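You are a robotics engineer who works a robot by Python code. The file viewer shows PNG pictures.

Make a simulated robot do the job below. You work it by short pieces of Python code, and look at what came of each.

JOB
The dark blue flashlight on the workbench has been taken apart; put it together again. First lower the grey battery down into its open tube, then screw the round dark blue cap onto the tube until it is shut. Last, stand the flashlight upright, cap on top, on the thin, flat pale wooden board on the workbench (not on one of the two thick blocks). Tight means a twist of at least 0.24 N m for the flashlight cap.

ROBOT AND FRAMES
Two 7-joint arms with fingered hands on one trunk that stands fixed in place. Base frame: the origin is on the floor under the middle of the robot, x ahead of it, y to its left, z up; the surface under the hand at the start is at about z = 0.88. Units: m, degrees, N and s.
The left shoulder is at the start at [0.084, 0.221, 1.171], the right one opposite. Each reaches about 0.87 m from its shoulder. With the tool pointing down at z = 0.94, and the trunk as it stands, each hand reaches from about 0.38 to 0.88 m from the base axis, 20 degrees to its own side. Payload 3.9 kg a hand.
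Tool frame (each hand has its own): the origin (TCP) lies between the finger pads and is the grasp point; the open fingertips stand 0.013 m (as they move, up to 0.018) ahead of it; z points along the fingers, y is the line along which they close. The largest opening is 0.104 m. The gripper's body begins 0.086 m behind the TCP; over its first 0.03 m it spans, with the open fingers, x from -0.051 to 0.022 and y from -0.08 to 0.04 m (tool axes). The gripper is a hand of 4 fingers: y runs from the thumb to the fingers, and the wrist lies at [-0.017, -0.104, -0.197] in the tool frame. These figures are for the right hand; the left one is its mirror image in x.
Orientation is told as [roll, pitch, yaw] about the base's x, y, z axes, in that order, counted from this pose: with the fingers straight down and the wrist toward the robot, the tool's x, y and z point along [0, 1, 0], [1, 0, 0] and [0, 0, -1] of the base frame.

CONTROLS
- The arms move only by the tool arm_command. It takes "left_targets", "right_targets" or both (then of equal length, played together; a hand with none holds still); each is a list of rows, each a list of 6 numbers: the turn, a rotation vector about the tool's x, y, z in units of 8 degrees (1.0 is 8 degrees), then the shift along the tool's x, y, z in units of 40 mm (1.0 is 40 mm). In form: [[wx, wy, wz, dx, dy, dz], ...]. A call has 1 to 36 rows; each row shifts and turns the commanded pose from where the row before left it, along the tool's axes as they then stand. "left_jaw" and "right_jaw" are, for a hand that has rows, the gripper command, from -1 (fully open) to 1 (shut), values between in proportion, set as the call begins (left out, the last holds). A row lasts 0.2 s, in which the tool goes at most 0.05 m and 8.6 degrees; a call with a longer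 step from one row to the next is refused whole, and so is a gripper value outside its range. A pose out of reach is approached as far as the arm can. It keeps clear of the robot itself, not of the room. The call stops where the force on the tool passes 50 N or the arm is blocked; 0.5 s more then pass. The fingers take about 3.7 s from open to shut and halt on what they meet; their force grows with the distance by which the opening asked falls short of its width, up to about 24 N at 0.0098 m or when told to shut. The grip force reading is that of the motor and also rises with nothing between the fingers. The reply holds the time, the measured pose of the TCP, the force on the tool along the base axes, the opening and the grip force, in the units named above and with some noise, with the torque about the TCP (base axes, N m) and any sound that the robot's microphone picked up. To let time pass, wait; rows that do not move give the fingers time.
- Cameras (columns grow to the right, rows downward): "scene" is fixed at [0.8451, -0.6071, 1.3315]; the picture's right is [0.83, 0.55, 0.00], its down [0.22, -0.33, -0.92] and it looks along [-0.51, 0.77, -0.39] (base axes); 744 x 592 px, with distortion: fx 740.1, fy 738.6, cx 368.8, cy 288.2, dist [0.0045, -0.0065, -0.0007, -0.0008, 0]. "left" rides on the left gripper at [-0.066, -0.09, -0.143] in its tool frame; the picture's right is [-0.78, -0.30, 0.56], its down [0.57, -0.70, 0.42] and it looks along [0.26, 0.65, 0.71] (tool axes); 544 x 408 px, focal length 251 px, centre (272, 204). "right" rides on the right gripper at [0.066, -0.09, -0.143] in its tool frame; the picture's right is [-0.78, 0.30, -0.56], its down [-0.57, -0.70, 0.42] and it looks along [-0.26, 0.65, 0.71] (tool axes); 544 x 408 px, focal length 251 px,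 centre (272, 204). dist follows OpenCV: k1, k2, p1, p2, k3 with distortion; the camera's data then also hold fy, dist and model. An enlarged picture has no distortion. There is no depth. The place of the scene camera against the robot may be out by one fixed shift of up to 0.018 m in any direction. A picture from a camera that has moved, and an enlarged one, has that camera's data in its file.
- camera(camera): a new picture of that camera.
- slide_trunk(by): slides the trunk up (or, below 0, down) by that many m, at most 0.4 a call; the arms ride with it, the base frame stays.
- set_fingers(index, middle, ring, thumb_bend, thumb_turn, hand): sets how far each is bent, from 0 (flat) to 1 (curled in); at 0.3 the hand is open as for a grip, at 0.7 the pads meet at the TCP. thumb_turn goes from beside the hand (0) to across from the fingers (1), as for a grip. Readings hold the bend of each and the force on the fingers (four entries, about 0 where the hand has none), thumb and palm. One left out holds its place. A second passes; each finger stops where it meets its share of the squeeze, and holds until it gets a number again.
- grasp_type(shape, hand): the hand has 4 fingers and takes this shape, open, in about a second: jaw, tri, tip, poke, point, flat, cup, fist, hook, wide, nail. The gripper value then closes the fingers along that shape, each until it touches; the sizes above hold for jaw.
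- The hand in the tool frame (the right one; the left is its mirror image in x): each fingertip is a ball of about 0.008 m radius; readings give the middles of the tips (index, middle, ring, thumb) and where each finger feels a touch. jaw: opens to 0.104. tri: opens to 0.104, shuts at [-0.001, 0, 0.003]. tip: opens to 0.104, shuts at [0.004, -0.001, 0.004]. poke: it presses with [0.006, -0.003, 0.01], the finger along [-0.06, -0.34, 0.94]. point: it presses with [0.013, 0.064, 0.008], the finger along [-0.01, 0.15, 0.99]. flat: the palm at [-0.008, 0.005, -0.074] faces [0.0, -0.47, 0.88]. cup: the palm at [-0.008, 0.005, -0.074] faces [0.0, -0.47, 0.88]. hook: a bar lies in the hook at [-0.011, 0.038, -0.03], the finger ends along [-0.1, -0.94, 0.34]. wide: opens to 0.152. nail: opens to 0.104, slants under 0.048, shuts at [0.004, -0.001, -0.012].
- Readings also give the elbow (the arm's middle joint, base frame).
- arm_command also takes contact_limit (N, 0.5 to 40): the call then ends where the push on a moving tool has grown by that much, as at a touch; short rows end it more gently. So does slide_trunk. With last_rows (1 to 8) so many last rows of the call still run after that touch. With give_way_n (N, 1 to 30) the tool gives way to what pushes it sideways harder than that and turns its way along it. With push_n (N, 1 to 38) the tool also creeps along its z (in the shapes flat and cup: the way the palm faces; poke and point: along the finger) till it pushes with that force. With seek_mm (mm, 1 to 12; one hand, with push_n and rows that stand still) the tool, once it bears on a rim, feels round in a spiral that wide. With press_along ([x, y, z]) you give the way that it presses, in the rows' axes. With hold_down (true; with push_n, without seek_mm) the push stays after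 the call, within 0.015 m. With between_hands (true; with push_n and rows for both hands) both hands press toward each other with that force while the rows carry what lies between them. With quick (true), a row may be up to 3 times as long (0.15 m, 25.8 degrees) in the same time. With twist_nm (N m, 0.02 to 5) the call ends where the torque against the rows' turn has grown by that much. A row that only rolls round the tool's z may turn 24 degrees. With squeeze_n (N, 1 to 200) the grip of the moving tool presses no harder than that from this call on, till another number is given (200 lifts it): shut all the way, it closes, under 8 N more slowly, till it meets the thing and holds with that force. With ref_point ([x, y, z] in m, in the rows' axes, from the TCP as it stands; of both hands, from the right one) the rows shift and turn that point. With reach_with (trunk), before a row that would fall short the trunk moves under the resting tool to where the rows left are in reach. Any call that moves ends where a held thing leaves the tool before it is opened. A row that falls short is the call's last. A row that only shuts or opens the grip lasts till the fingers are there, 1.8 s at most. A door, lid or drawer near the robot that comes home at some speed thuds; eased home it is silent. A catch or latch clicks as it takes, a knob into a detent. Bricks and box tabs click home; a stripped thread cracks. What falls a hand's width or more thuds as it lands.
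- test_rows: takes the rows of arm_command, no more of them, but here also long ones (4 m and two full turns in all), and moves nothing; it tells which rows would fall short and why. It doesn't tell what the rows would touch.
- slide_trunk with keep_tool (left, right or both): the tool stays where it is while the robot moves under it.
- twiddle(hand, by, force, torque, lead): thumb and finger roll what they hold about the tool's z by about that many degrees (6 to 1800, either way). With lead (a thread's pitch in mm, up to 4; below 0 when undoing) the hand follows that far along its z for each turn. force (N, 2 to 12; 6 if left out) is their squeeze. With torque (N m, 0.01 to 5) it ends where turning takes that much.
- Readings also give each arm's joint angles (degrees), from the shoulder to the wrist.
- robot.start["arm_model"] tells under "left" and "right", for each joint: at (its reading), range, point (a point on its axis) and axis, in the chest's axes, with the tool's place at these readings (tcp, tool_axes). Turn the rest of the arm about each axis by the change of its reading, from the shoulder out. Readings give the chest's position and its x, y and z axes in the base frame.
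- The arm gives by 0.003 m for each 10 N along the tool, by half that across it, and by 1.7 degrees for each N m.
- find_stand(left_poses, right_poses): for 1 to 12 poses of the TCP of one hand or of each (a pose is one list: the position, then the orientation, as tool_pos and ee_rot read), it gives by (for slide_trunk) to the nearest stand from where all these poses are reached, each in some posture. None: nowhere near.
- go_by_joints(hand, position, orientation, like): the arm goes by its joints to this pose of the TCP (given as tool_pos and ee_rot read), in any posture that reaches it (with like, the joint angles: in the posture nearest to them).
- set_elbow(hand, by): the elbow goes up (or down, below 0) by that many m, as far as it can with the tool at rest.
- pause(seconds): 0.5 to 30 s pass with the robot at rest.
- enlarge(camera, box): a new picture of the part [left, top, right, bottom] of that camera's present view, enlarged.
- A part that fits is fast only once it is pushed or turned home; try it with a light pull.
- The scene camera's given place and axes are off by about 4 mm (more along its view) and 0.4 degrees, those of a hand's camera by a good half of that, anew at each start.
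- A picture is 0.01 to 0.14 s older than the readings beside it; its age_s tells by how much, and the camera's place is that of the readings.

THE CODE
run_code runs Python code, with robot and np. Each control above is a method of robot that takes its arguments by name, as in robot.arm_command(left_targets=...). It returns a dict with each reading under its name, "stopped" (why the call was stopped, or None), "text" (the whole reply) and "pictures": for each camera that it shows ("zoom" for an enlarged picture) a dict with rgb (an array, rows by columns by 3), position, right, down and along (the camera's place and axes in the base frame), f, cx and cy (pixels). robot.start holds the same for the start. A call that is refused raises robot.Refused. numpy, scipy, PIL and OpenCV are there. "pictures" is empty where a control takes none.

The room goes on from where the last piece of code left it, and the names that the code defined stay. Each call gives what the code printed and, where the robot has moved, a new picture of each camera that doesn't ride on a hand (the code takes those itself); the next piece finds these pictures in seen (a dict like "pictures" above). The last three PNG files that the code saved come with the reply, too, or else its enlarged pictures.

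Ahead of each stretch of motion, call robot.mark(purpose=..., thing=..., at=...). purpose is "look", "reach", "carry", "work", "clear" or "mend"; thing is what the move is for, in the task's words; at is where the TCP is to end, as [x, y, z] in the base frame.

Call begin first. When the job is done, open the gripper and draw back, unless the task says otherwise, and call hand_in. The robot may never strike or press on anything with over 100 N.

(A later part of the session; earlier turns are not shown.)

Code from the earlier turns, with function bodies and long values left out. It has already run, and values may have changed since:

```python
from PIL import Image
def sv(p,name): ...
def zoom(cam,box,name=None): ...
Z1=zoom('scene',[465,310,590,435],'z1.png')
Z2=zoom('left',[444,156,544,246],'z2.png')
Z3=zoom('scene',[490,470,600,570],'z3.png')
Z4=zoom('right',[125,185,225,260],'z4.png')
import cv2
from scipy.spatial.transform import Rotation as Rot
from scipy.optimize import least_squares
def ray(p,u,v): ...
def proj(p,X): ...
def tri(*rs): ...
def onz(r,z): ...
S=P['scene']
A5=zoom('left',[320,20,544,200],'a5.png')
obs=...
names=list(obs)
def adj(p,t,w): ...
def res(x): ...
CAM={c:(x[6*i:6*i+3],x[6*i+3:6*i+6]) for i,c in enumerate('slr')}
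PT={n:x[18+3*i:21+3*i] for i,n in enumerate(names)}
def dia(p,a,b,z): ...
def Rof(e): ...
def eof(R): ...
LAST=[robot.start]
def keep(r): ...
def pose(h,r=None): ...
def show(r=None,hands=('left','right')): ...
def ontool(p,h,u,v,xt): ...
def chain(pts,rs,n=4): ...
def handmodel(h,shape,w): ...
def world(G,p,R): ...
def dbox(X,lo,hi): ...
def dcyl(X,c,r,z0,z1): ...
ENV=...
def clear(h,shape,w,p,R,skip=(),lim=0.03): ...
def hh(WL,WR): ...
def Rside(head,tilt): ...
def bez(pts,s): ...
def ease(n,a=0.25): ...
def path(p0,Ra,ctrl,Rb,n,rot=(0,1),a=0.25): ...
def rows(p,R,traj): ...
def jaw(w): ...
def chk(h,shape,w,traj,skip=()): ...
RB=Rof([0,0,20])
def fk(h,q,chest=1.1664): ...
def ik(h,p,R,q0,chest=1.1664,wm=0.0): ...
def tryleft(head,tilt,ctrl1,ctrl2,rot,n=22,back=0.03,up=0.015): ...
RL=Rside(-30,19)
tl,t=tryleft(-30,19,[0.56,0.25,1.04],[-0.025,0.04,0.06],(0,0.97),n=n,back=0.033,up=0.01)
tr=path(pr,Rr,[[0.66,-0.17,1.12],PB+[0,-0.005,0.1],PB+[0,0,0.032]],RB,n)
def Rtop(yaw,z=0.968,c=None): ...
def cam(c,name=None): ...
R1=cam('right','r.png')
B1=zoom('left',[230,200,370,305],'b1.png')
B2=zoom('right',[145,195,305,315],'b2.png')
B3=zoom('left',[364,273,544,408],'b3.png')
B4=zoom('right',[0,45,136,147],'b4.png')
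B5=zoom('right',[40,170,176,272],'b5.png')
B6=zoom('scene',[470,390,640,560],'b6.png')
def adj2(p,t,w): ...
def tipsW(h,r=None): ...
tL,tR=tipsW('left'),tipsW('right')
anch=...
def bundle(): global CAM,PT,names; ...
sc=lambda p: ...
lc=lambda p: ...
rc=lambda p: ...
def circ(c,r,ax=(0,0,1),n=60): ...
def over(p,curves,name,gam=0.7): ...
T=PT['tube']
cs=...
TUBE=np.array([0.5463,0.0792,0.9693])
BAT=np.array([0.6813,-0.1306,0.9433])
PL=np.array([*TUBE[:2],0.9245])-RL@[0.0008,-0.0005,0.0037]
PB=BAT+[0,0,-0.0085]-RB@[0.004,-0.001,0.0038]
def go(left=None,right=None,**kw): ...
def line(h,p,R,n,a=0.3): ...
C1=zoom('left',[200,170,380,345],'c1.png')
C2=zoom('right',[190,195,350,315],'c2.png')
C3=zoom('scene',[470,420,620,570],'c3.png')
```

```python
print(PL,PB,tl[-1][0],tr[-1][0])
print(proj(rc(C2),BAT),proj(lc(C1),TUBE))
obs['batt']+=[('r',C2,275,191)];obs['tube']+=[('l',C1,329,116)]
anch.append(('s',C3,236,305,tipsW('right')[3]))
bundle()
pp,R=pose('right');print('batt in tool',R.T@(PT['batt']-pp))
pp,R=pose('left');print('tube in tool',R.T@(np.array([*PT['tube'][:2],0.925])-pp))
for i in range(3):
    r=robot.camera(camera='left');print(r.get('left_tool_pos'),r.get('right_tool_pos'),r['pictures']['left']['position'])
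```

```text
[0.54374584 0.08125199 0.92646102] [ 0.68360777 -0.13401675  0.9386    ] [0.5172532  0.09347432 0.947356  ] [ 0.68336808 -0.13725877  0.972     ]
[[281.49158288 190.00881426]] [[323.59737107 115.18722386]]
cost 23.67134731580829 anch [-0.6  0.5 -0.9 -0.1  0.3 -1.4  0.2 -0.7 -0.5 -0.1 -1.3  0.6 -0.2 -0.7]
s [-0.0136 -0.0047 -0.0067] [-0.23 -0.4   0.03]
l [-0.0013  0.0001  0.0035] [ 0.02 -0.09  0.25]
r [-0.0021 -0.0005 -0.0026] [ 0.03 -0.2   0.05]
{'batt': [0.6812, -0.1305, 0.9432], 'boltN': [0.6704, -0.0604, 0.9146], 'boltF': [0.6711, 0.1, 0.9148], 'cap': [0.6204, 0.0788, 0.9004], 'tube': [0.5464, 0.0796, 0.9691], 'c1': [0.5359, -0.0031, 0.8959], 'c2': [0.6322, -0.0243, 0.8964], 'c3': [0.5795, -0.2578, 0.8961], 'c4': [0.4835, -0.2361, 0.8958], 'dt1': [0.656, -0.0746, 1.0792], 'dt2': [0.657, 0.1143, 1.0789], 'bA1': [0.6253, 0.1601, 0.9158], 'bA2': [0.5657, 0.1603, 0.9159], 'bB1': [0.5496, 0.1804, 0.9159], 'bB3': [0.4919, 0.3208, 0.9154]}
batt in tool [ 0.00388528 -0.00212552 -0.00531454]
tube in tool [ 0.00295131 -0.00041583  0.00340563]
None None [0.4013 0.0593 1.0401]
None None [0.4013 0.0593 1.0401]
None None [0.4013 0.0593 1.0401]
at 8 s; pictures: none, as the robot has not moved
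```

```python
r=go(line('left',PL,RL,2)+[(PL,RL)]*5,line('right',PB,RB,2)+[(PB,RB)]*5,left_jaw=1,right_jaw=1,squeeze_n=9)
show()
C1=zoom('left',[200,170,380,345],'c1.png');C2=zoom('right',[190,195,350,315],'c2.png');C3=zoom('scene',[470,420,620,570],'c3.png')
```

```text
t 10.0 stopped None chest [0.0001, 0.0002, 1.1661]
left {'tool_pos': [0.543, 0.0824, 0.9247], 'ee_rot': [-71.0, -0.1, 59.9], 'wrist_force': [-0.3, -0.5, 0.1], 'mean force': [0.09, 0.09, 0.07], 'moment': [0.01, -0.03, 0.01], 'width': 0.0247, 'gripper_force': 9.2, 'shape': 'tri', 'bend': [0.62, 0.61, 0.98, 0.6, 1.0], 'finger forces': [3.9, 5.1, 0.0, 0.0, 8.5, 0.0], 'fingertips': [[-0.0086, 0.0193, 0.0039], [0.0118, 0.0201, 0.0036], [0.0295, -0.0076, -0.0583], [-0.0001, -0.0211, 0.0036]], 'touch': [[-0.0079, 0.0127, 0.0018], [0.0103, 0.0142, 0.0054], None, [-0.0012, -0.0159, 0.0043]], 'joint angles': [-8.1, 12.9, -38.8, 116.1, -56.1, -54.1, 141.0], 'elbow': [0.0514, 0.2671, 0.8785]}
right {'tool_pos': [0.6831, -0.1354, 0.94], 'ee_rot': [0.1, -0.2, 20.0], 'wrist_force': [0.4, -0.2, -0.5], 'mean force': [0.09, -0.21, 0.11], 'moment': [-0.02, -0.01, -0.01], 'width': 0.0109, 'gripper_force': 9.2, 'shape': 'tip', 'bend': [0.67, 0.97, 0.99, 0.64, 1.0], 'finger forces': [8.1, 0.1, 0.0, 0.0, 8.1, 0.0], 'fingertips': [[0.0078, 0.0105, 0.0042], [-0.0104, -0.0034, -0.0506], [-0.0298, -0.0071, -0.0591], [-0.001, -0.0164, 0.0032]], 'touch': [[0.0057, 0.0059, 0.0044], None, None, [0.0025, -0.0114, 0.0035]], 'joint angles': [50.4, 45.0, -43.1, 94.6, 49.1, -68.4, 29.8], 'elbow': [0.3027, -0.3787, 1.0602]}
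left_mean force [0.09, 0.09, 0.07]
left_touch [[-0.0079, 0.0127, 0.0018], [0.0103, 0.0142, 0.0054], None, [-0.0012, -0.0159, 0.0043]]
right_mean force [0.09, -0.21, 0.11]
right_touch [[0.0057, 0.0059, 0.0044], None, None, [0.0025, -0.0114, 0.0035]]
left joints allow a turn about the tool's z of [290.0, -40.0]
right joints allow a turn about the tool's z of [130.0, -80.0]
left [200, 170, 380, 345] (408, 544, 3) 586.2 230.0 79.3
right [190, 195, 350, 315] (408, 544, 3) 854.8 278.8 30.6
scene [470, 420, 620, 570] (590, 744, 3) 2901.9 -319.6 -518.1
at 10 s; pictures: scene, c1.png, c2.png, c3.png
```

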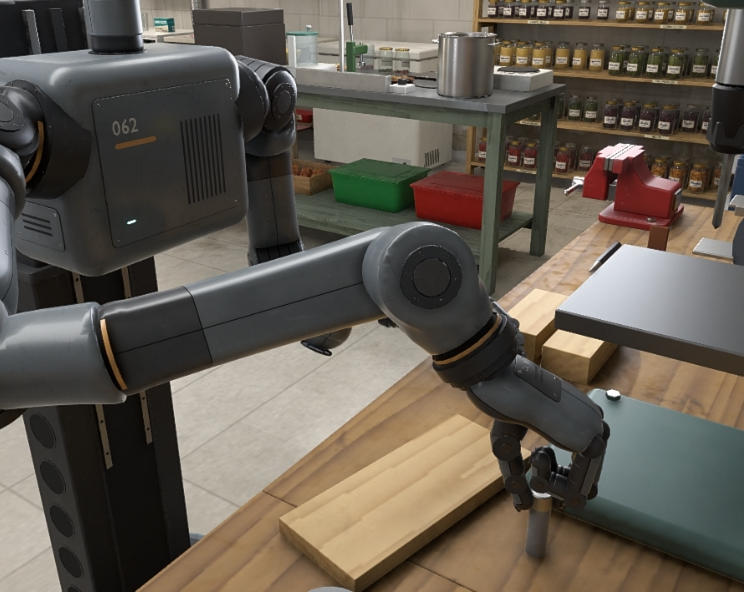

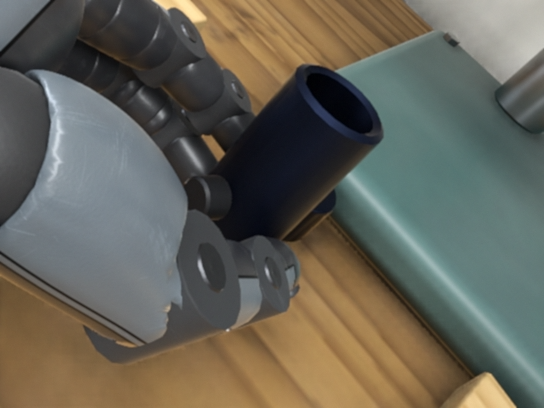

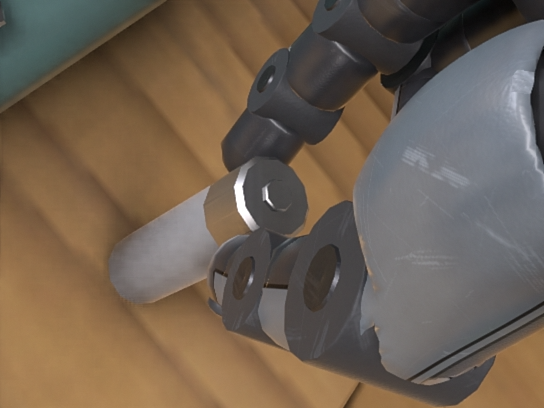

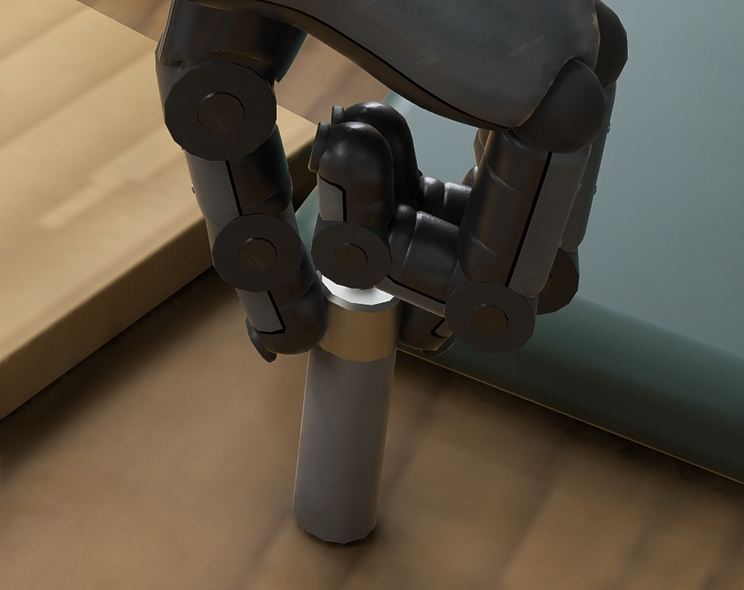

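```python
pr,Rr=pose('right')
BT=np.array([0.004,-0.003,0.0038])
RI=Rof([0,0,58]);PI=np.array([*TUBE[:2],TUBE[2]+0.008+0.0565])-RI@BT
tr=path(pr,Rr,[pr+[0,0,0.09],[0.53,-0.16,1.05],PI+[0,-0.05,0.025],PI],RI,16)
print(chk('right','tip',0.012,tr))
bc={e:round(1000*min((f(np.array([p+R@(BT+[0,0,s]) for s in np.linspace(0,0.05,6)]))-0.011).min() for p,R in tr)) for e,f in ENV.items()}
print(bc)
t=robot.test_rows(right_targets=rows(pr,Rr,tr));print(t['text'])
if 'every row' in t['text'] and min(v[0] for v in chk('right','tip',0.012,tr).values())>15:
    robot.mark(purpose='carry',thing='grey battery',at=[float(v) for v in PI-[0,0,0.055]])
    r=go(right=tr);show()
    D1=zoom('left',[270,130,430,280],'d1.png');D2=zoom('right',[160,195,320,315],'d2.png');D3=zoom('scene',[430,250,580,410],'d3.png')
```

```text
{'dtable': (2, 'index', 5), 'board': (49, 'thumb', 0)}
{'bench': 2, 'dtable': 60, 'dbase': 45, 'chuck': 176, 'dhead': 294, 'blockA': 93, 'blockB': 107, 'board': 33, 'tube': 2, 'button': 38}
every row is in reach
right fingertips at the last pose, as now bent (base frame): [[0.549, 0.093, 1.032], [0.558, 0.072, 1.087], [0.572, 0.058, 1.095], [0.543, 0.066, 1.033]]
at 10 s; pictures: scene
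```

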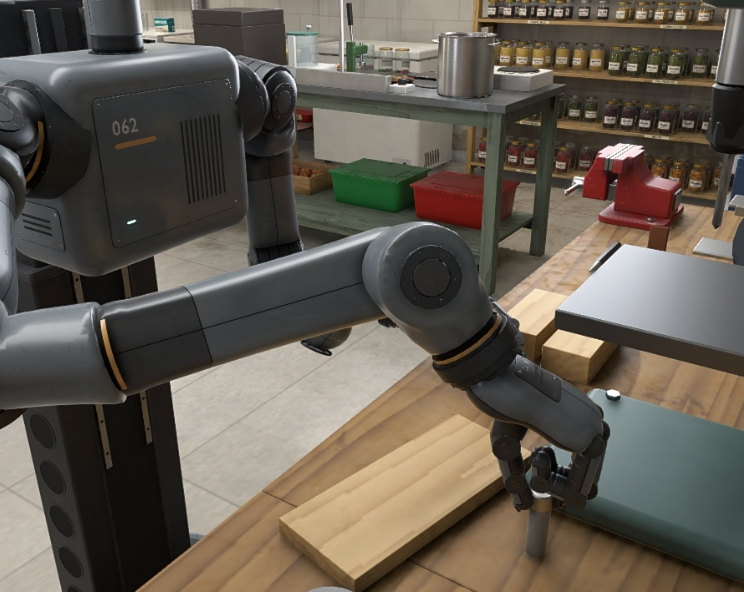

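```python
tr=path(pr,Rr,[pr+[0,-0.005,0.07],[0.56,-0.19,1.03],[0.51,-0.12,1.05],PI+[0,-0.04,0.025],PI],RI,16,rot=(0.2,1))
c=chk('right','tip',0.012,tr);print(c)
bc={e:round(1000*min((f(np.array([p+R@(BT+[0,0,s]) for s in np.linspace(0,0.05,6)]))-0.011).min() for p,R in tr)) for e,f in ENV.items()}
print(bc)
t=robot.test_rows(right_targets=rows(pr,Rr,tr));print(t['text'])
if 'every row' in t['text'] and min(v[0] for v in c.values())>15:
    robot.mark(purpose='carry',thing='grey battery',at=[float(v) for v in PI-[0,0,0.055]])
    r=go(right=tr);show()
    D1=zoom('left',[270,130,430,280],'d1.png');D2=zoom('right',[160,195,320,315],'d2.png');D3=zoom('scene',[430,250,580,410],'d3.png')
```

```text
{'dtable': (31, 'index', 4), 'board': (50, 'thumb', 0)}
{'bench': 2, 'dtable': 83, 'dbase': 45, 'chuck': 183, 'dhead': 302, 'blockA': 93, 'blockB': 107, 'board': 29, 'tube': 2, 'button': 38}
every row is in reach
right fingertips at the last pose, as now bent (base frame): [[0.549, 0.094, 1.032], [0.558, 0.072, 1.087], [0.572, 0.059, 1.095], [0.543, 0.066, 1.033]]
t 12.2 stopped stopped in row 9 (right hand): the held thing left the tool; the commanded pose is now the measured one chest [-0.0, 0.001, 1.1657]
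left {'tool_pos': [0.5429, 0.0828, 0.9249], 'ee_rot': [-71.0, -0.1, 59.9], 'wrist_force': [-0.1, 0.5, -0.8], 'moment': [0.03, 0.0, -0.02], 'width': 0.0246, 'gripper_force': 8.8, 'shape': 'tri', 'bend': [0.62, 0.61, 1.0, 0.6, 1.0], 'finger forces': [3.7, 5.2, 0.1, 0.1, 8.6, 0.1], 'fingertips': [[-0.0086, 0.0193, 0.0039], [0.0109, 0.0192, 0.0039], [0.0298, -0.0048, -0.0638], [-0.0001, -0.0211, 0.0036]], 'touch': [[-0.0079, 0.0118, 0.0019], [0.0108, 0.0141, 0.0051], None, [-0.0011, -0.0159, 0.0032]], 'joint angles': [-8.1, 12.9, -38.8, 116.1, -56.1, -54.1, 141.1], 'elbow': [0.0477, 0.2716, 0.8811]}
right {'tool_pos': [0.549, -0.08, 1.0438], 'ee_rot': [-0.1, 0.1, 37.4], 'wrist_force': [0.1, 0.7, -0.8], 'moment': [-0.04, 0.0, -0.03], 'width': 0.0, 'gripper_force': 0.0, 'shape': 'tip', 'bend': [0.7, 0.93, 0.96, 0.68, 1.0], 'finger forces': [0.0, 0.0, 0.1, 0.0, 0.0, 0.0], 'fingertips': [[0.0065, 0.0035, 0.004], [-0.0111, -0.0041, -0.0467], [-0.0304, -0.0064, -0.0548], [-0.0001, -0.0099, 0.0027]], 'joint angles': [50.1, 53.9, -34.1, 123.3, 63.9, -81.5, 29.5], 'elbow': [0.2863, -0.413, 1.0908]}
left_touch [[-0.0079, 0.0118, 0.0019], [0.0108, 0.0141, 0.0051], None, [-0.0011, -0.0159, 0.0032]]
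right joints allow a turn about the tool's z of [170.0, -190.0]
stopped in row 9 (right hand) the held thing left the tool; the commanded pose is now the measured one
left [270, 130, 430, 280] (408, 544, 3) 683.9 59.8 201.3
right [160, 195, 320, 315] (408, 544, 3) 854.8 380.8 30.6
scene [430, 250, 580, 410] (590, 744, 3) 2722.0 -129.2 140.7
at 12 s; pictures: scene, d1.png, d2.png, d3.png
```

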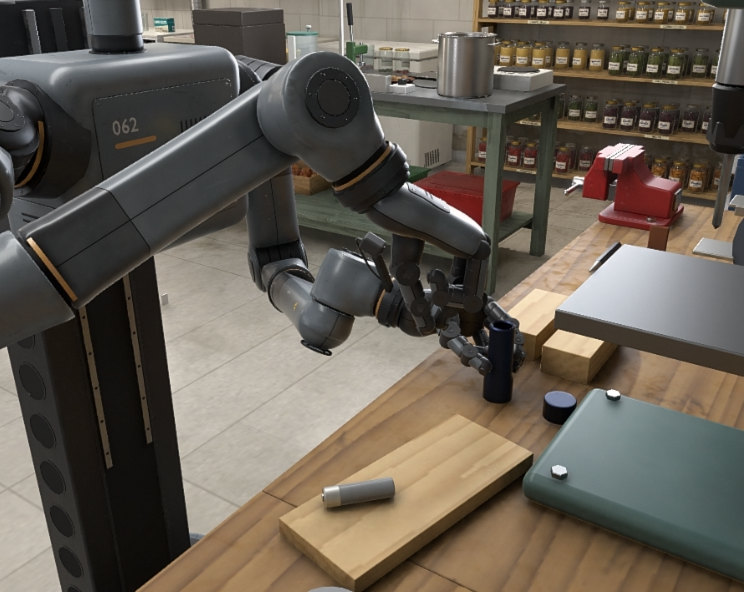

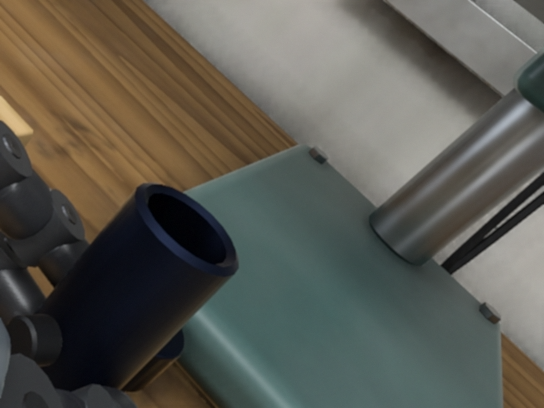

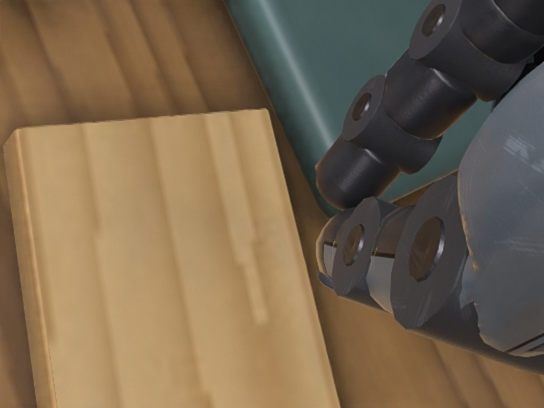

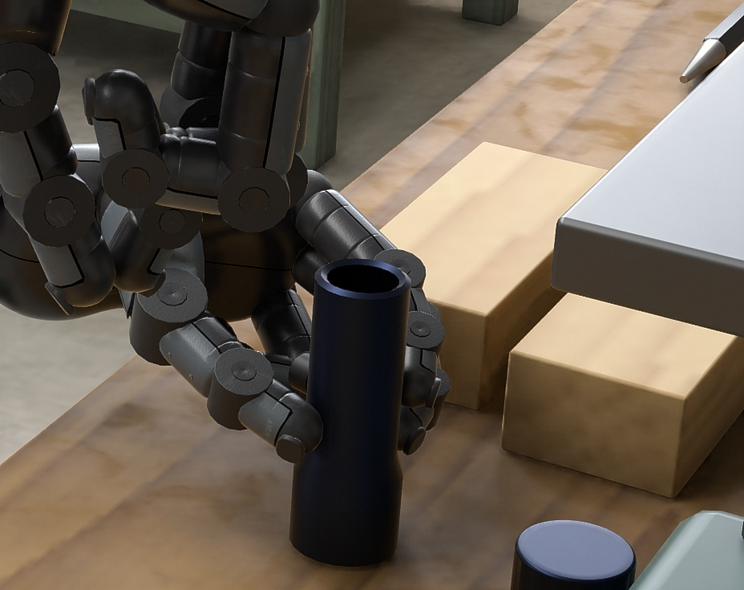

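```python
print(LAST[0]['text'])
import time
E0=cam('scene')
E1=zoom('scene',[280,430,440,560],'e1.png')
R2=cam('right','r.png')
time.sleep(1)
E1b=zoom('scene',[280,430,440,560],'e1b.png')
print(np.abs(E1['rgb'].astype(int)-E1b['rgb']).mean())
```

```text
time_s: 12.2
left_tool_pos: [0.5429, 0.0828, 0.9249]
left_ee_rot: [-71.0, -0.1, 59.9]
left_wrist_force: [-0.1, 0.5, -0.8]
left_moment: [0.03, 0.0, -0.02]
left_width: 0.0246
left_gripper_force: 8.8
left_shape: tri
left_bend: [0.62, 0.61, 1.0, 0.6, 1.0]
left_finger forces: [3.7, 5.2, 0.1, 0.1, 8.6, 0.1]
left_fingertips: [[-0.0086, 0.0193, 0.0039], [0.0109, 0.0192, 0.0039], [0.0298, -0.0048, -0.0638], [-0.0001, -0.0211, 0.0036]]
left_touch: [[-0.0079, 0.0118, 0.0019], [0.0108, 0.0141, 0.0051], -, [-0.0011, -0.0159, 0.0032]]
left_joint angles: [-8.1, 12.9, -38.8, 116.1, -56.1, -54.1, 141.1]
left_elbow: [0.0477, 0.2716, 0.8811]
right_tool_pos: [0.549, -0.08, 1.0438]
right_ee_rot: [-0.1, 0.1, 37.4]
right_wrist_force: [0.1, 0.7, -0.8]
right_moment: [-0.04, 0.0, -0.03]
right_width: 0.0
right_gripper_force: 0.0
right_shape: tip
right_bend: [0.7, 0.93, 0.96, 0.68, 1.0]
right_finger forces: [0.0, 0.0, 0.1, 0.0, 0.0, 0.0]
right_fingertips: [[0.0065, 0.0035, 0.004], [-0.0111, -0.0041, -0.0467], [-0.0304, -0.0064, -0.0548], [-0.0001, -0.0099, 0.0027]]
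right_joint angles: [50.1, 53.9, -34.1, 123.3, 63.9, -81.5, 29.5]
right_elbow: [0.2863, -0.413, 1.0908]
right joints allow a turn about the tool's z of: [170.0, -190.0]
trunk travel left (down, up): [-0.619, 0.321]
chest position: [-0.0, 0.001, 1.1657]
chest axes: [[1.0, 0.0001, 0.0001], [-0.0001, 1.0, -0.0005], [-0.0001, 0.0005, 1.0]]
stopped in row 9 (right hand): the held thing left the tool; the commanded pose is now the measured one
scene [280, 430, 440, 560] (590, 744, 3) 3348.1 411.4 -642.7
scene [280, 430, 440, 560] (590, 744, 3) 3348.1 411.4 -642.7
0.7999384909786769
at 12 s; pictures: e1.png, r.png, e1b.png
```

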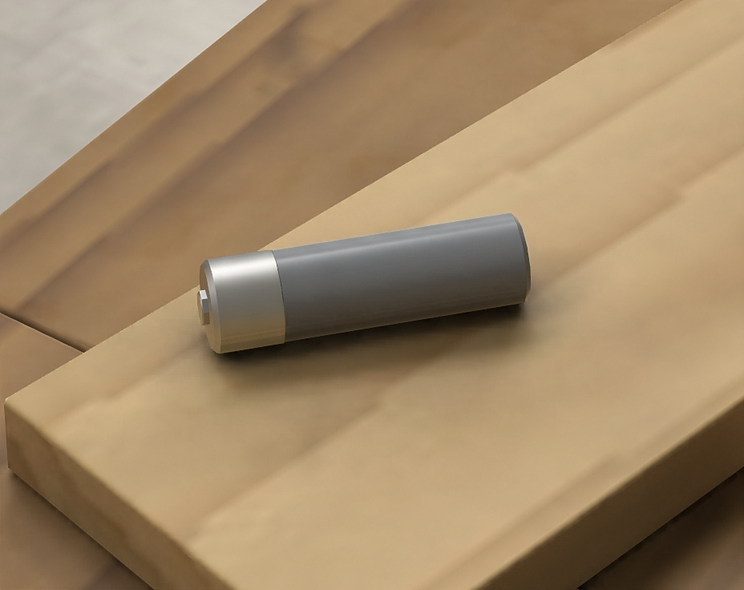

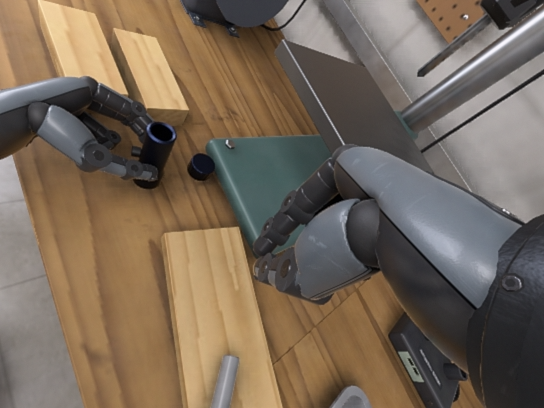

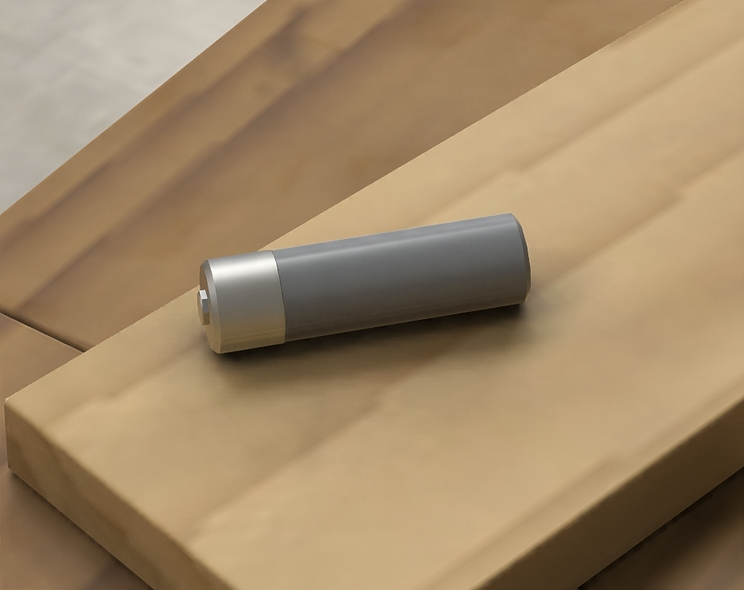

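```python
zb=0.896+0.009
nub=onz(ray(sc(E1),201,307),zb);bot=onz(ray(sc(E1),518,259),zb)
ax=(nub-bot);print(nub,bot,np.linalg.norm(ax),np.degrees(np.arctan2(ax[1],ax[0])));ax/=np.linalg.norm(ax)
E2=zoom('right',[170,318,290,408])
cs=[circ(bot+ax*s,0.009,ax) for s in (0.001,0.0625)]
over(sc(E1),cs+[np.array([PT['c4']])],'o1.png');over(rc(E2),cs,'o2.png')
E3=zoom('right',[110,105,250,210],'e3.png')
print(proj(rc(E3),np.array([PT['tube'],PT['cap'],PT['boltF']])))
yaw=np.degrees(np.arctan2(ax[1],ax[0]))%360-90
RG=Rof([0,0,yaw]);PG=nub-ax*0.018+[0,0,0.005]
print(yaw,PG)
def RsideR(head,tilt): return Rside(head,tilt)@np.diag([-1,-1,1.])
pr,Rr=pose('right')
t1=path(pr,Rr,[PG+[0.01,0.02,0.12],PG],RG,14)
WL=world(handmodel('left','tri',0.025),*pose('left'))
for head in [60,75,90,105,120]:
    RI=RsideR(head,0);PI=TUBE+[0,0,0.06]-RI@[0,0,0.004]
    Rm=Rof([0,0,(yaw+head-90)/2])@Rot.from_rotvec([0,np.radians(30),0]).as_matrix()
    tt=t1+[(PG+[0,0,0.03],RG),(np.array([0.54,-0.12,1.0]),Rm),(PI,RI),(PI-[0,0,0.036],RI)]
    print(head,robot.test_rows(right_targets=rows(pr,Rr,tt))['text'].split('\n')[0],clear('right','tri',0.014,*tt[-1]),hh(WL,world(handmodel('right','tri',0.014),*tt[-1])))
print(RI.round(2),Rm.round(2))
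```

```text
[ 0.5057 -0.2024  0.905 ] [ 0.5498 -0.1555  0.905 ] 0.06437716986634309 -133.23760897633943
right [170, 318, 290, 408] (408, 544, 3) 1139.8 462.4 -516.8
right [110, 105, 250, 210] (408, 544, 3) 977.0 629.5 384.7
[[211.2432777  105.45162045]
 [366.30194448 220.95962316]
 [472.56129722 143.30894921]]
136.76239102366057 [ 0.51803046 -0.18928666  0.91      ]
60 every row is in reach {'tube': (3, 'middle')} (14, 'thumb', 'ring')
75 every row is in reach {'tube': (3, 'middle')} (19, 'thumb', 'ring')
90 every row is in reach {'tube': (3, 'middle')} (23, 'thumb', 'ring')
105 every row is in reach {'board': (29, 'wrist'), 'tube': (3, 'middle')} (27, 'thumb', 'ring')
120 every row is in reach {'board': (29, 'wrist'), 'tube': (3, 'middle')} (30, 'thumb', 'ring')
[[ 0.    0.87 -0.5 ]
 [ 0.    0.5   0.87]
 [ 1.    0.    0.  ]] [[-0.86  0.12 -0.5 ]
 [ 0.1   0.99  0.06]
 [ 0.5   0.   -0.87]]
at 12 s; pictures: scene, o1.png, o2.png, e3.png
```

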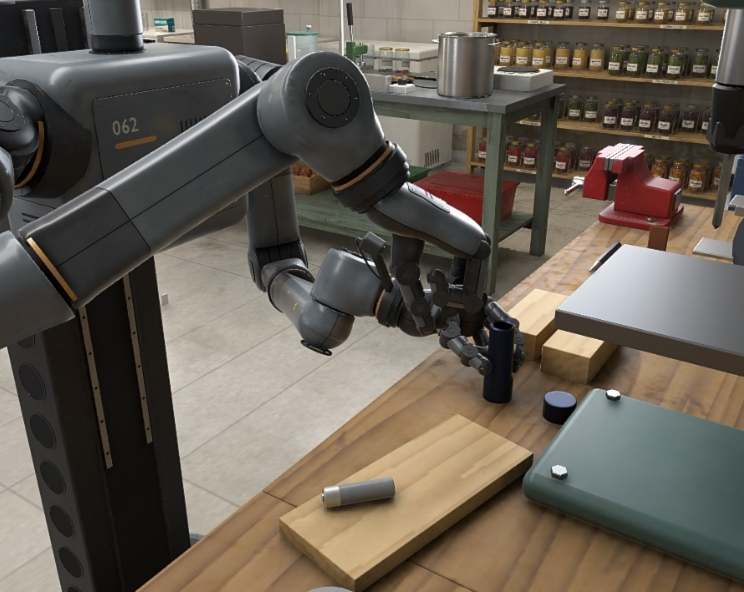

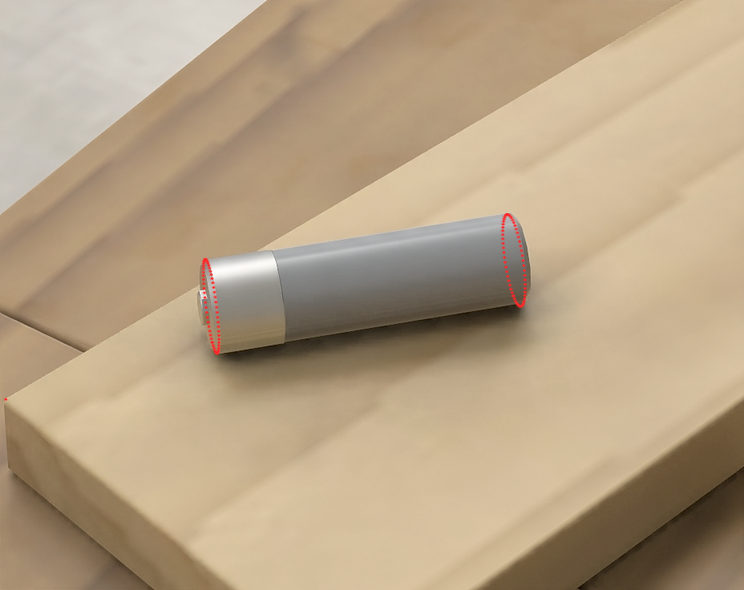

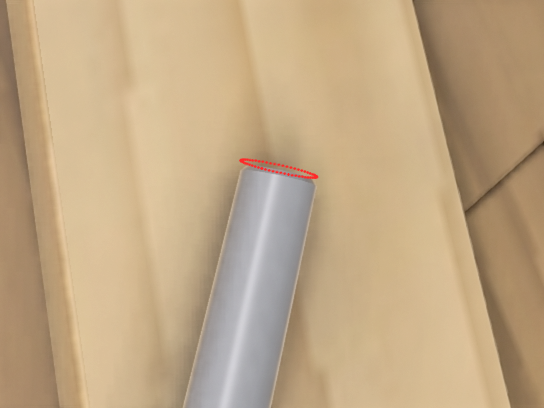

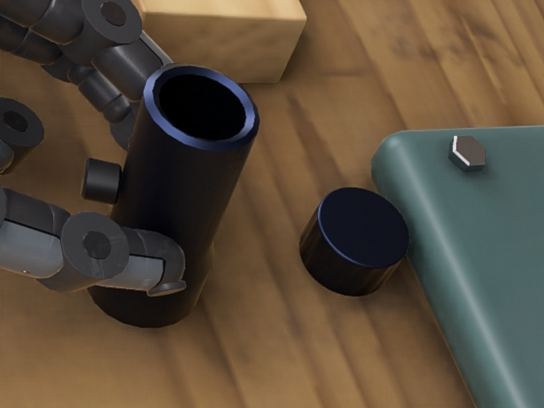

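```python
PG=nub-ax*0.0175+[0,0,0.004]
robot.mark(purpose='mend',thing='grey battery',at=[float(v) for v in PG])
keep(robot.grasp_type(shape='tri',hand='right'))
pr,Rr=pose('right')
tr=path(pr,Rr,[PG+[0.005,0.01,0.11],PG+[0,0,0.018]],RG,16,rot=(0,0.97),a=0.15)
print(chk('right','tri',0.07,tr),np.linalg.norm(np.array(rows(pr,Rr,tr))[:,:3],axis=1).max()*8)
r=go(right=tr,right_jaw=jaw(0.036));show(hands=['right']);print(tr[-1][0])
F1=zoom('right',[150,195,330,330],'f1.png');F2=zoom('scene',[280,400,440,560],'f2.png')
```

```text
{'dtable': (40, 'middle', 0), 'board': (17, 'middle', 15), 'bench': (35, 'index', 15)} 7.240986719690787
t 16.9 stopped None chest [-0.0003, 0.0002, 1.1659]
right {'tool_pos': [0.5172, -0.1906, 0.9262], 'ee_rot': [0.1, 0.3, 136.6], 'wrist_force': [-0.1, -0.3, 1.0], 'moment': [-0.01, -0.02, 0.02], 'width': 0.0374, 'gripper_force': 0.0, 'shape': 'tri', 'bend': [0.56, 0.56, 0.95, 0.56, 1.0], 'finger forces': [0.0, 0.0, 0.0, 0.0, 0.0, 0.0], 'fingertips': [[0.0086, 0.0264, 0.0042], [-0.0106, 0.0259, 0.0032], [-0.0297, -0.007, -0.0542], [0.0001, -0.0272, 0.0028]], 'joint angles': [53.1, 54.7, -41.3, 92.1, 111.6, -103.1, -88.2], 'elbow': [0.2953, -0.4133, 1.1008]}
left_touch [[-0.008, 0.012, 0.0016], [0.011, 0.0141, 0.0044], None, [0.0004, -0.0171, 0.005]]
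right joints allow a turn about the tool's z of [230.0, -100.0]
[ 0.51768795 -0.18965092  0.927     ]
right [150, 195, 330, 330] (408, 544, 3) 759.9 368.7 27.2
scene [280, 400, 440, 560] (590, 744, 3) 2722.0 404.1 -412.3
at 17 s; pictures: scene, f1.png, f2.png
```

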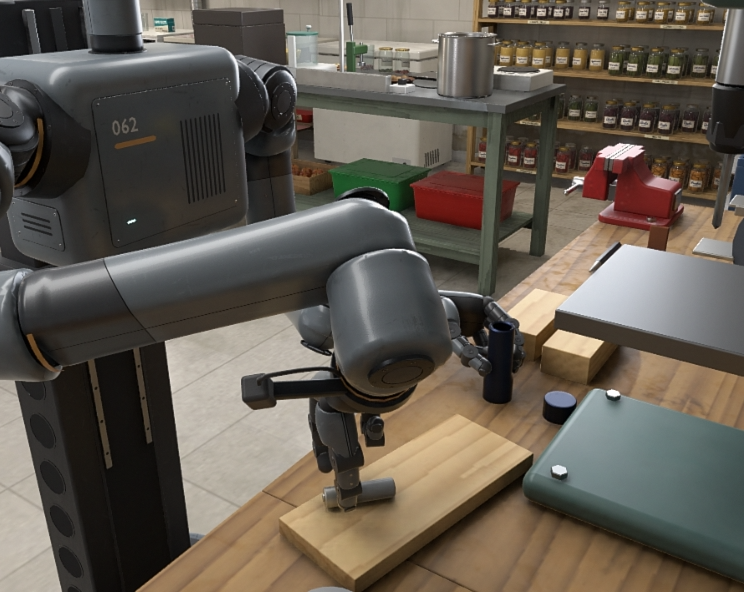

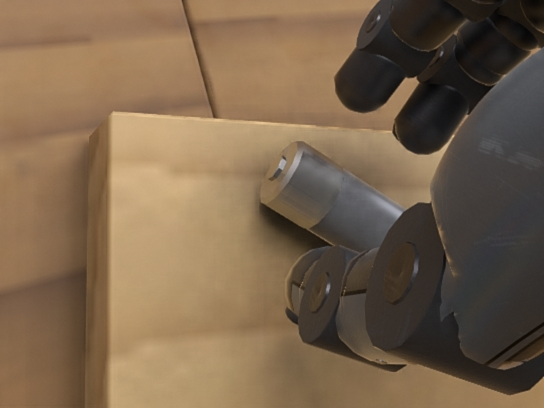

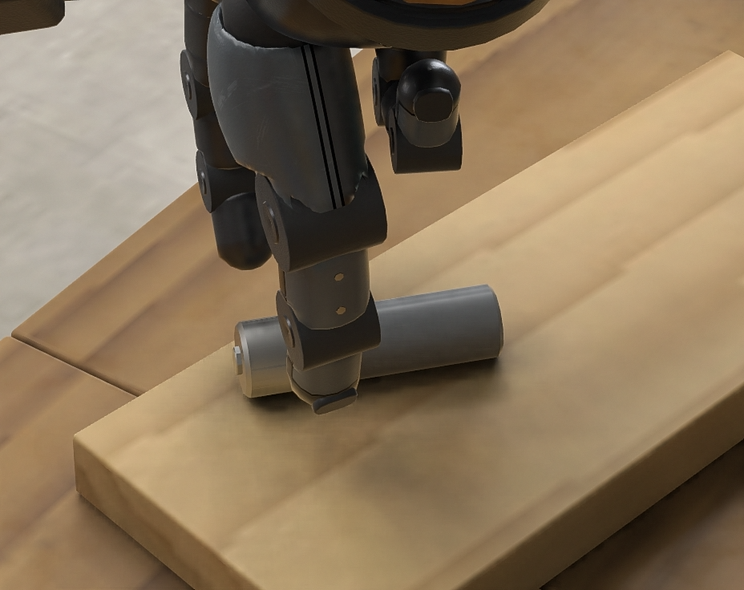

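```python
obs['nub']=[('s',E1,201,307),('r',F1,275,168)]
obs['c4']+=[('r',F1,112,112)]
obs['cap']+=[('r',E3,364,226)];obs['boltF']+=[('r',E3,469,150)]
anch.append(('s',F2,243,241,tipsW('right')[0]))
anch.append(('r',F1,360,87,tipsW('right')[0]));anch.append(('r',F1,421,127,tipsW('right')[1]))
bundle()
pp,R=pose('right')
print(R.T@(PT['nub']-pp),R.T@(onz(ray(rc(F1),275,168),0.905)-pp))
over(rc(F1),[circ(PT['nub']-ax*s,0.009,ax) for s in (0.002,0.015,0.03)],'o1.png')
```

```text
cost 34.24970184722838 anch [-0.8  0.5 -1.1 -0.2 -0.1 -1.  -0.  -0.2 -0.9  0.1 -1.8  0.9 -0.2 -0.1
  0.5 -1.3  1.1 -1.6 -0.3 -1.7]
s [-0.0117 -0.0046 -0.0059] [-0.17 -0.5   0.24]
l [-0.0013  0.0001  0.0035] [ 0.01 -0.07  0.19]
r [-0.002  -0.0007 -0.0032] [ 0.15 -0.09 -0.07]
{'batt': [0.6813, -0.1305, 0.9437], 'boltN': [0.6705, -0.0605, 0.915], 'boltF': [0.6708, 0.0999, 0.9148], 'cap': [0.6203, 0.0786, 0.9006], 'tube': [0.5464, 0.0795, 0.9693], 'c1': [0.5358, -0.0036, 0.8967], 'c2': [0.6322, -0.0245, 0.8967], 'c3': [0.5798, -0.2579, 0.8976], 'c4': [0.4836, -0.2364, 0.8975], 'dt1': [0.6564, -0.0743, 1.0793], 'dt2': [0.6573, 0.1141, 1.0786], 'bA1': [0.6252, 0.1599, 0.9158], 'bA2': [0.5656, 0.1601, 0.9161], 'bB1': [0.5495, 0.1802, 0.9161], 'bB3': [0.4916, 0.3205, 0.9156], 'nub': [0.5069, -0.2031, 0.9075]}
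[ 0.01615363 -0.00097229  0.01875953] [ 1.53876875e-02 -2.40505424e-05  2.12273054e-02]
at 17 s; pictures: o1.png
```

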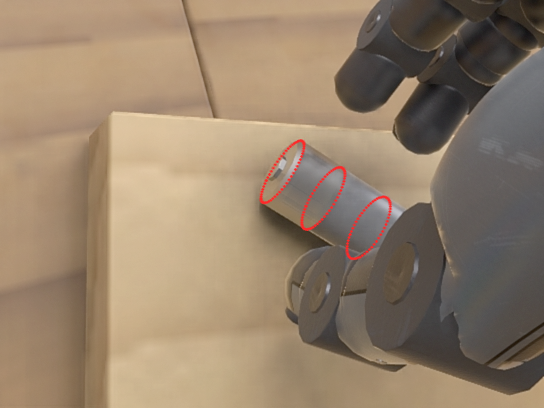

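```python
pp,R=pose('right')
tgt=pp+R@[-0.002,0,0]+[0,0,-0.0195]
r=go(right=line('right',tgt,R,8),contact_limit=2,right_jaw=jaw(0.028));show(hands=['right'])
Z=[0,0,0,0,0,0]
r=keep(robot.arm_command(right_targets=[Z]*4,right_jaw=1,squeeze_n=6));show(hands=['right'])
F1=zoom('right',[170,170,330,290],'f1.png');F2=zoom('scene',[280,430,420,550],'f2.png')
```

```text
t 18.9 stopped stopped in row 7 (right hand): the force on the tool changed by as much as was asked; the commanded pose now lies on the row's line, as far along as the tool got chest [-0.0005, 0.0003, 1.1658]
right {'tool_pos': [0.52, -0.1895, 0.9107], 'ee_rot': [0.0, 0.3, 136.5], 'wrist_force': [0.1, 0.0, 1.6], 'moment': [-0.01, -0.02, -0.02], 'width': 0.027, 'gripper_force': 0.0, 'shape': 'tri', 'bend': [0.59, 0.59, 0.95, 0.6, 1.0], 'finger forces': [0.2, 0.1, 0.0, 0.0, 0.4, 0.1], 'fingertips': [[0.0085, 0.0216, 0.0048], [-0.011, 0.0224, 0.0038], [-0.0297, -0.007, -0.0542], [0.0, -0.0221, 0.0029]], 'touch': [[0.0124, 0.0214, 0.0128], None, None, [0.0042, -0.0265, 0.0136]], 'joint angles': [52.3, 53.7, -42.0, 91.3, 110.1, -102.1, -89.2], 'elbow': [0.2922, -0.4094, 1.0922]}
left_touch [[-0.0081, 0.0113, 0.0021], [0.0111, 0.0144, 0.0039], None, [-0.0003, -0.0171, 0.005]]
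right_touch [[0.0124, 0.0214, 0.0128], None, None, [0.0042, -0.0265, 0.0136]]
right joints allow a turn about the tool's z of [230.0, -100.0]
stopped in row 7 (right hand) the force on the tool changed by as much as was asked; the commanded pose now lies on the row's line, as far along as the tool got
t 20.6 stopped None chest [-0.0004, 0.0002, 1.1659]
right {'tool_pos': [0.5201, -0.1897, 0.9106], 'ee_rot': [0.0, 0.3, 136.5], 'wrist_force': [0.3, 0.3, 0.5], 'mean force': [0.04, -0.04, 1.16], 'moment': [0.02, 0.01, 0.04], 'width': 0.0134, 'gripper_force': 6.3, 'shape': 'tri', 'bend': [0.66, 0.65, 1.0, 0.65, 1.0], 'finger forces': [3.3, 2.7, 0.0, 0.0, 5.9, 0.0], 'fingertips': [[0.0084, 0.0145, 0.0039], [-0.0115, 0.0136, 0.0037], [-0.0296, -0.0073, -0.061], [-0.0003, -0.015, 0.0029]], 'touch': [[0.0084, 0.009, 0.0047], [-0.0119, 0.0077, 0.0043], None, [0.0, -0.0089, 0.0037]], 'joint angles': [52.2, 53.7, -42.0, 91.3, 110.1, -102.1, -89.2], 'elbow': [0.2922, -0.4094, 1.0922]}
left_mean force [0.09, 0.27, 0.09]
left_touch [[-0.0079, 0.0139, 0.0027], [0.0115, 0.0144, 0.0036], None, [-0.0018, -0.0169, 0.0044]]
right_mean force [0.04, -0.04, 1.16]
right_touch [[0.0084, 0.009, 0.0047], [-0.0119, 0.0077, 0.0043], None, [0.0, -0.0089, 0.0037]]
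right joints allow a turn about the tool's z of [230.0, -100.0]
right [170, 170, 330, 290] (408, 544, 3) 854.8 346.8 115.6
scene [280, 430, 420, 550] (590, 744, 3) 3626.8 463.6 -696.2
at 21 s; pictures: scene, f1.png, f2.png
```

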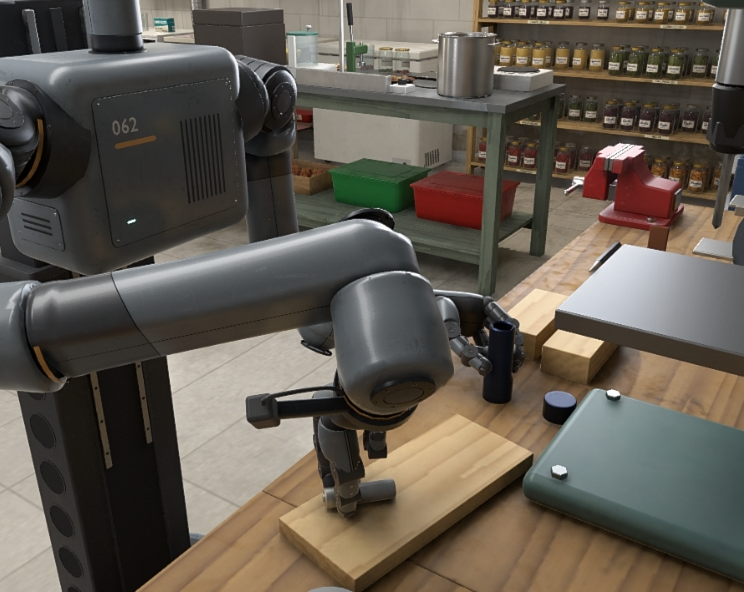

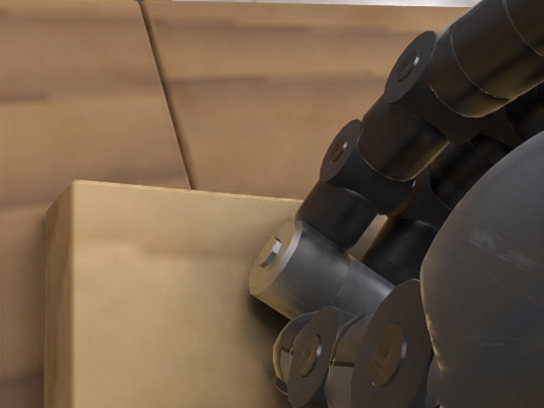

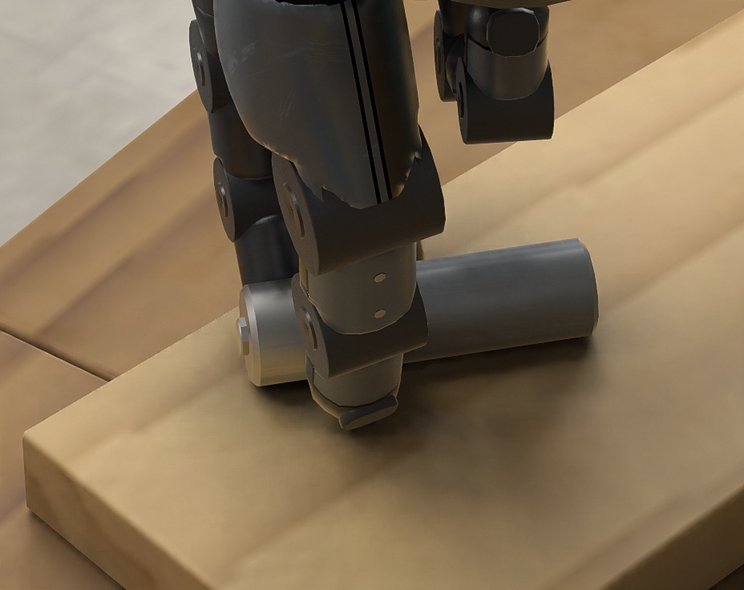

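```python
pp,R=pose('right')
tr=line('right',pp+[0,0,0.012],R,3)
r=go(right=tr+[tr[-1]]*3);show(hands=['right'])
G1=zoom('right',[170,170,330,290],'f1.png');G2=zoom('scene',[280,430,420,550],'f2.png')
```

```text
t 21.9 stopped None chest [-0.0003, 0.0002, 1.1659]
right {'tool_pos': [0.519, -0.1881, 0.9235], 'ee_rot': [0.1, 0.3, 136.5], 'wrist_force': [-0.2, -1.1, -0.8], 'mean force': [0.0, -0.58, -0.28], 'moment': [0.0, 0.0, 0.03], 'width': 0.0134, 'gripper_force': 5.7, 'shape': 'tri', 'bend': [0.65, 0.66, 1.0, 0.65, 1.0], 'finger forces': [2.8, 3.1, 0.0, 0.1, 5.8, 0.0], 'fingertips': [[0.0084, 0.0145, 0.0039], [-0.0115, 0.0136, 0.0037], [-0.0302, -0.0053, -0.064], [-0.0003, -0.015, 0.0029]], 'touch': [[0.0082, 0.0081, 0.0038], [-0.0108, 0.0079, 0.004], None, [0.0006, -0.0101, 0.0031]], 'joint angles': [52.9, 54.2, -41.2, 92.0, 111.1, -103.0, -88.1], 'elbow': [0.2937, -0.4111, 1.0974]}
left_mean force [-0.07, -0.23, -0.08]
left_touch [[-0.0081, 0.0121, 0.0017], [0.0108, 0.0133, 0.0044], None, [-0.0013, -0.0169, 0.0041]]
right_mean force [0.0, -0.58, -0.28]
right_touch [[0.0082, 0.0081, 0.0038], [-0.0108, 0.0079, 0.004], None, [0.0006, -0.0101, 0.0031]]
right joints allow a turn about the tool's z of [230.0, -100.0]
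right [170, 170, 330, 290] (408, 544, 3) 854.8 346.8 115.6
scene [280, 430, 420, 550] (590, 744, 3) 3626.8 463.6 -696.2
at 22 s; pictures: scene, f1.png, f2.png
```

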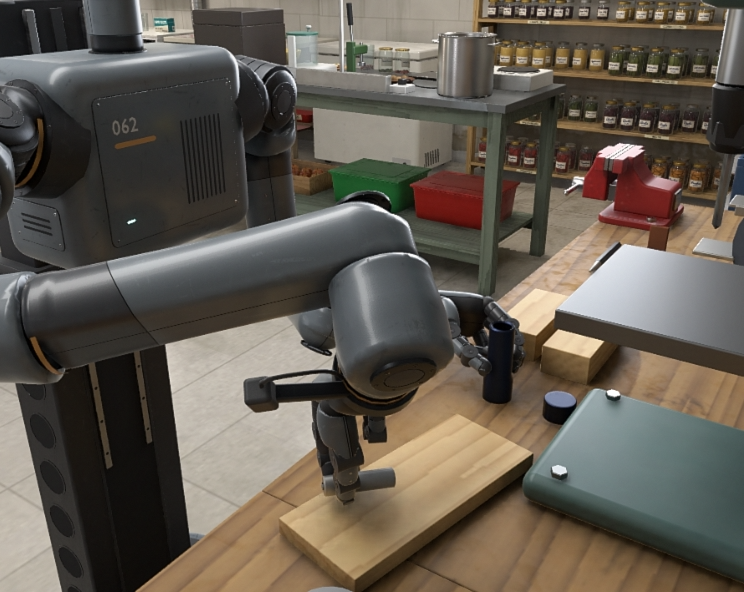

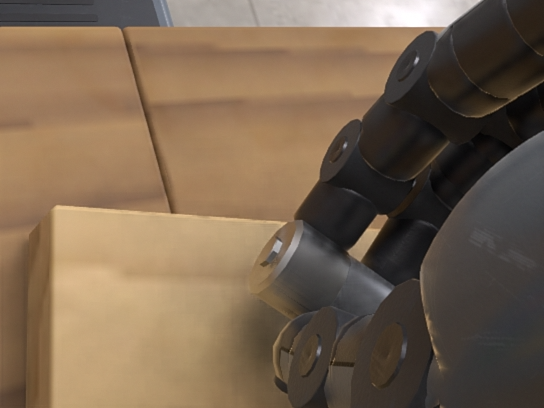

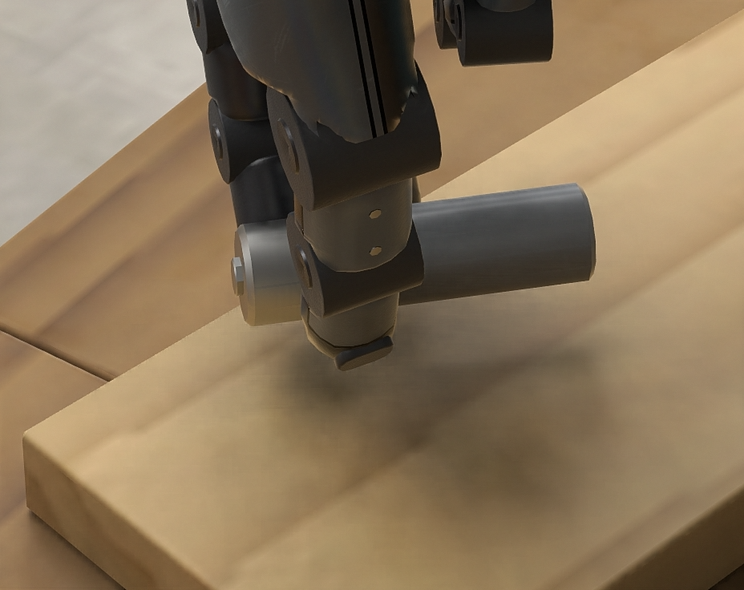

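```python
def vis(camp,X,Ws):
    d=np.array(camp)-X;L=np.linalg.norm(d);d/=L;m=[]
    for W in Ws:
        for k,v in W.items():
            s=np.clip((v[:,:3]-X)@d,0,L-0.05)
            m.append((round(1000*(np.linalg.norm(v[:,:3]-X-s[:,None]*d,axis=1)-v[:,3]).min()),k))
    return min(m)
pr,Rr=pose('right')
for head in [45,55,65,75,95]:
    RI=RsideR(head,0);PI=TUBE+[0,0,0.052]-RI@[0,0,0.0045]
    W=world(handmodel('right','tri',0.013),PI,RI)
    W2=world(handmodel('right','tri',0.026),PI-[0,0,0.029],RI)
    tr=path(pr,Rr,[pr+[0.01,0.01,0.06],[0.57,-0.08,1.02],PI+[0,-0.04,0.03],PI+[0,0,0.004]],RI,24,rot=(0.02,0.93),a=0.15)
    print(head,vis(sc(S)['position'],TUBE,[W]),vis(sc(S)['position'],TUBE+[0,0,0.008],[W]),hh(WL,W2),hh({k:WL[k] for k in ['cam','wrist']},W2),np.linalg.norm(np.array(rows(pr,Rr,tr))[:,:3],axis=1).max()*8,
      robot.test_rows(right_targets=rows(pr,Rr,tr+[(PI-[0,0,0.03],RI)]))['text'].split('\n')[0],chk('right','tri',0.013,tr))
```

```text
45 (2, 'middle') (-3, 'middle') (-21, 'wrist', 'wrist') (-21, 'wrist', 'wrist') 9.255548566965869 right hand would fall short: row 25 (row 25: the arm would meet the other arm; short by 0.032 m and 0.0 degrees; the last pose is in reach with the trunk moved by -0.05 m; with reach_with the robot looks for a place from which the rows are in reach) {'bench': (35, 'middle', 0), 'board': (17, 'middle', 0), 'tube': (20, 'ring', 23)}
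55 (-5, 'middle') (-10, 'middle') (8, 'cam', 'cam') (8, 'cam', 'cam') 9.021075454663167 every row is in reach {'bench': (35, 'middle', 0), 'board': (17, 'middle', 0), 'dtable': (38, 'middle', 14), 'tube': (20, 'ring', 23)}
65 (-6, 'middle') (-8, 'middle') (15, 'thumb', 'ring') (32, 'cam', 'cam') 8.655850904360983 every row is in reach {'bench': (35, 'middle', 0), 'board': (17, 'middle', 0), 'dtable': (34, 'middle', 14), 'tube': (20, 'ring', 23)}
75 (-8, 'middle') (-8, 'middle') (18, 'thumb', 'ring') (57, 'cam', 'cam') 8.29320516463848 every row is in reach {'bench': (35, 'middle', 0), 'board': (17, 'middle', 0), 'dtable': (30, 'middle', 14), 'tube': (20, 'ring', 23)}
95 (-10, 'ring') (-10, 'palm') (24, 'thumb', 'ring') (83, 'cam', 'thumb') 7.581756667927741 every row is in reach {'bench': (35, 'middle', 0), 'board': (17, 'middle', 0), 'dtable': (17, 'palm', 13), 'tube': (20, 'ring', 23)}
at 22 s; pictures: scene
```

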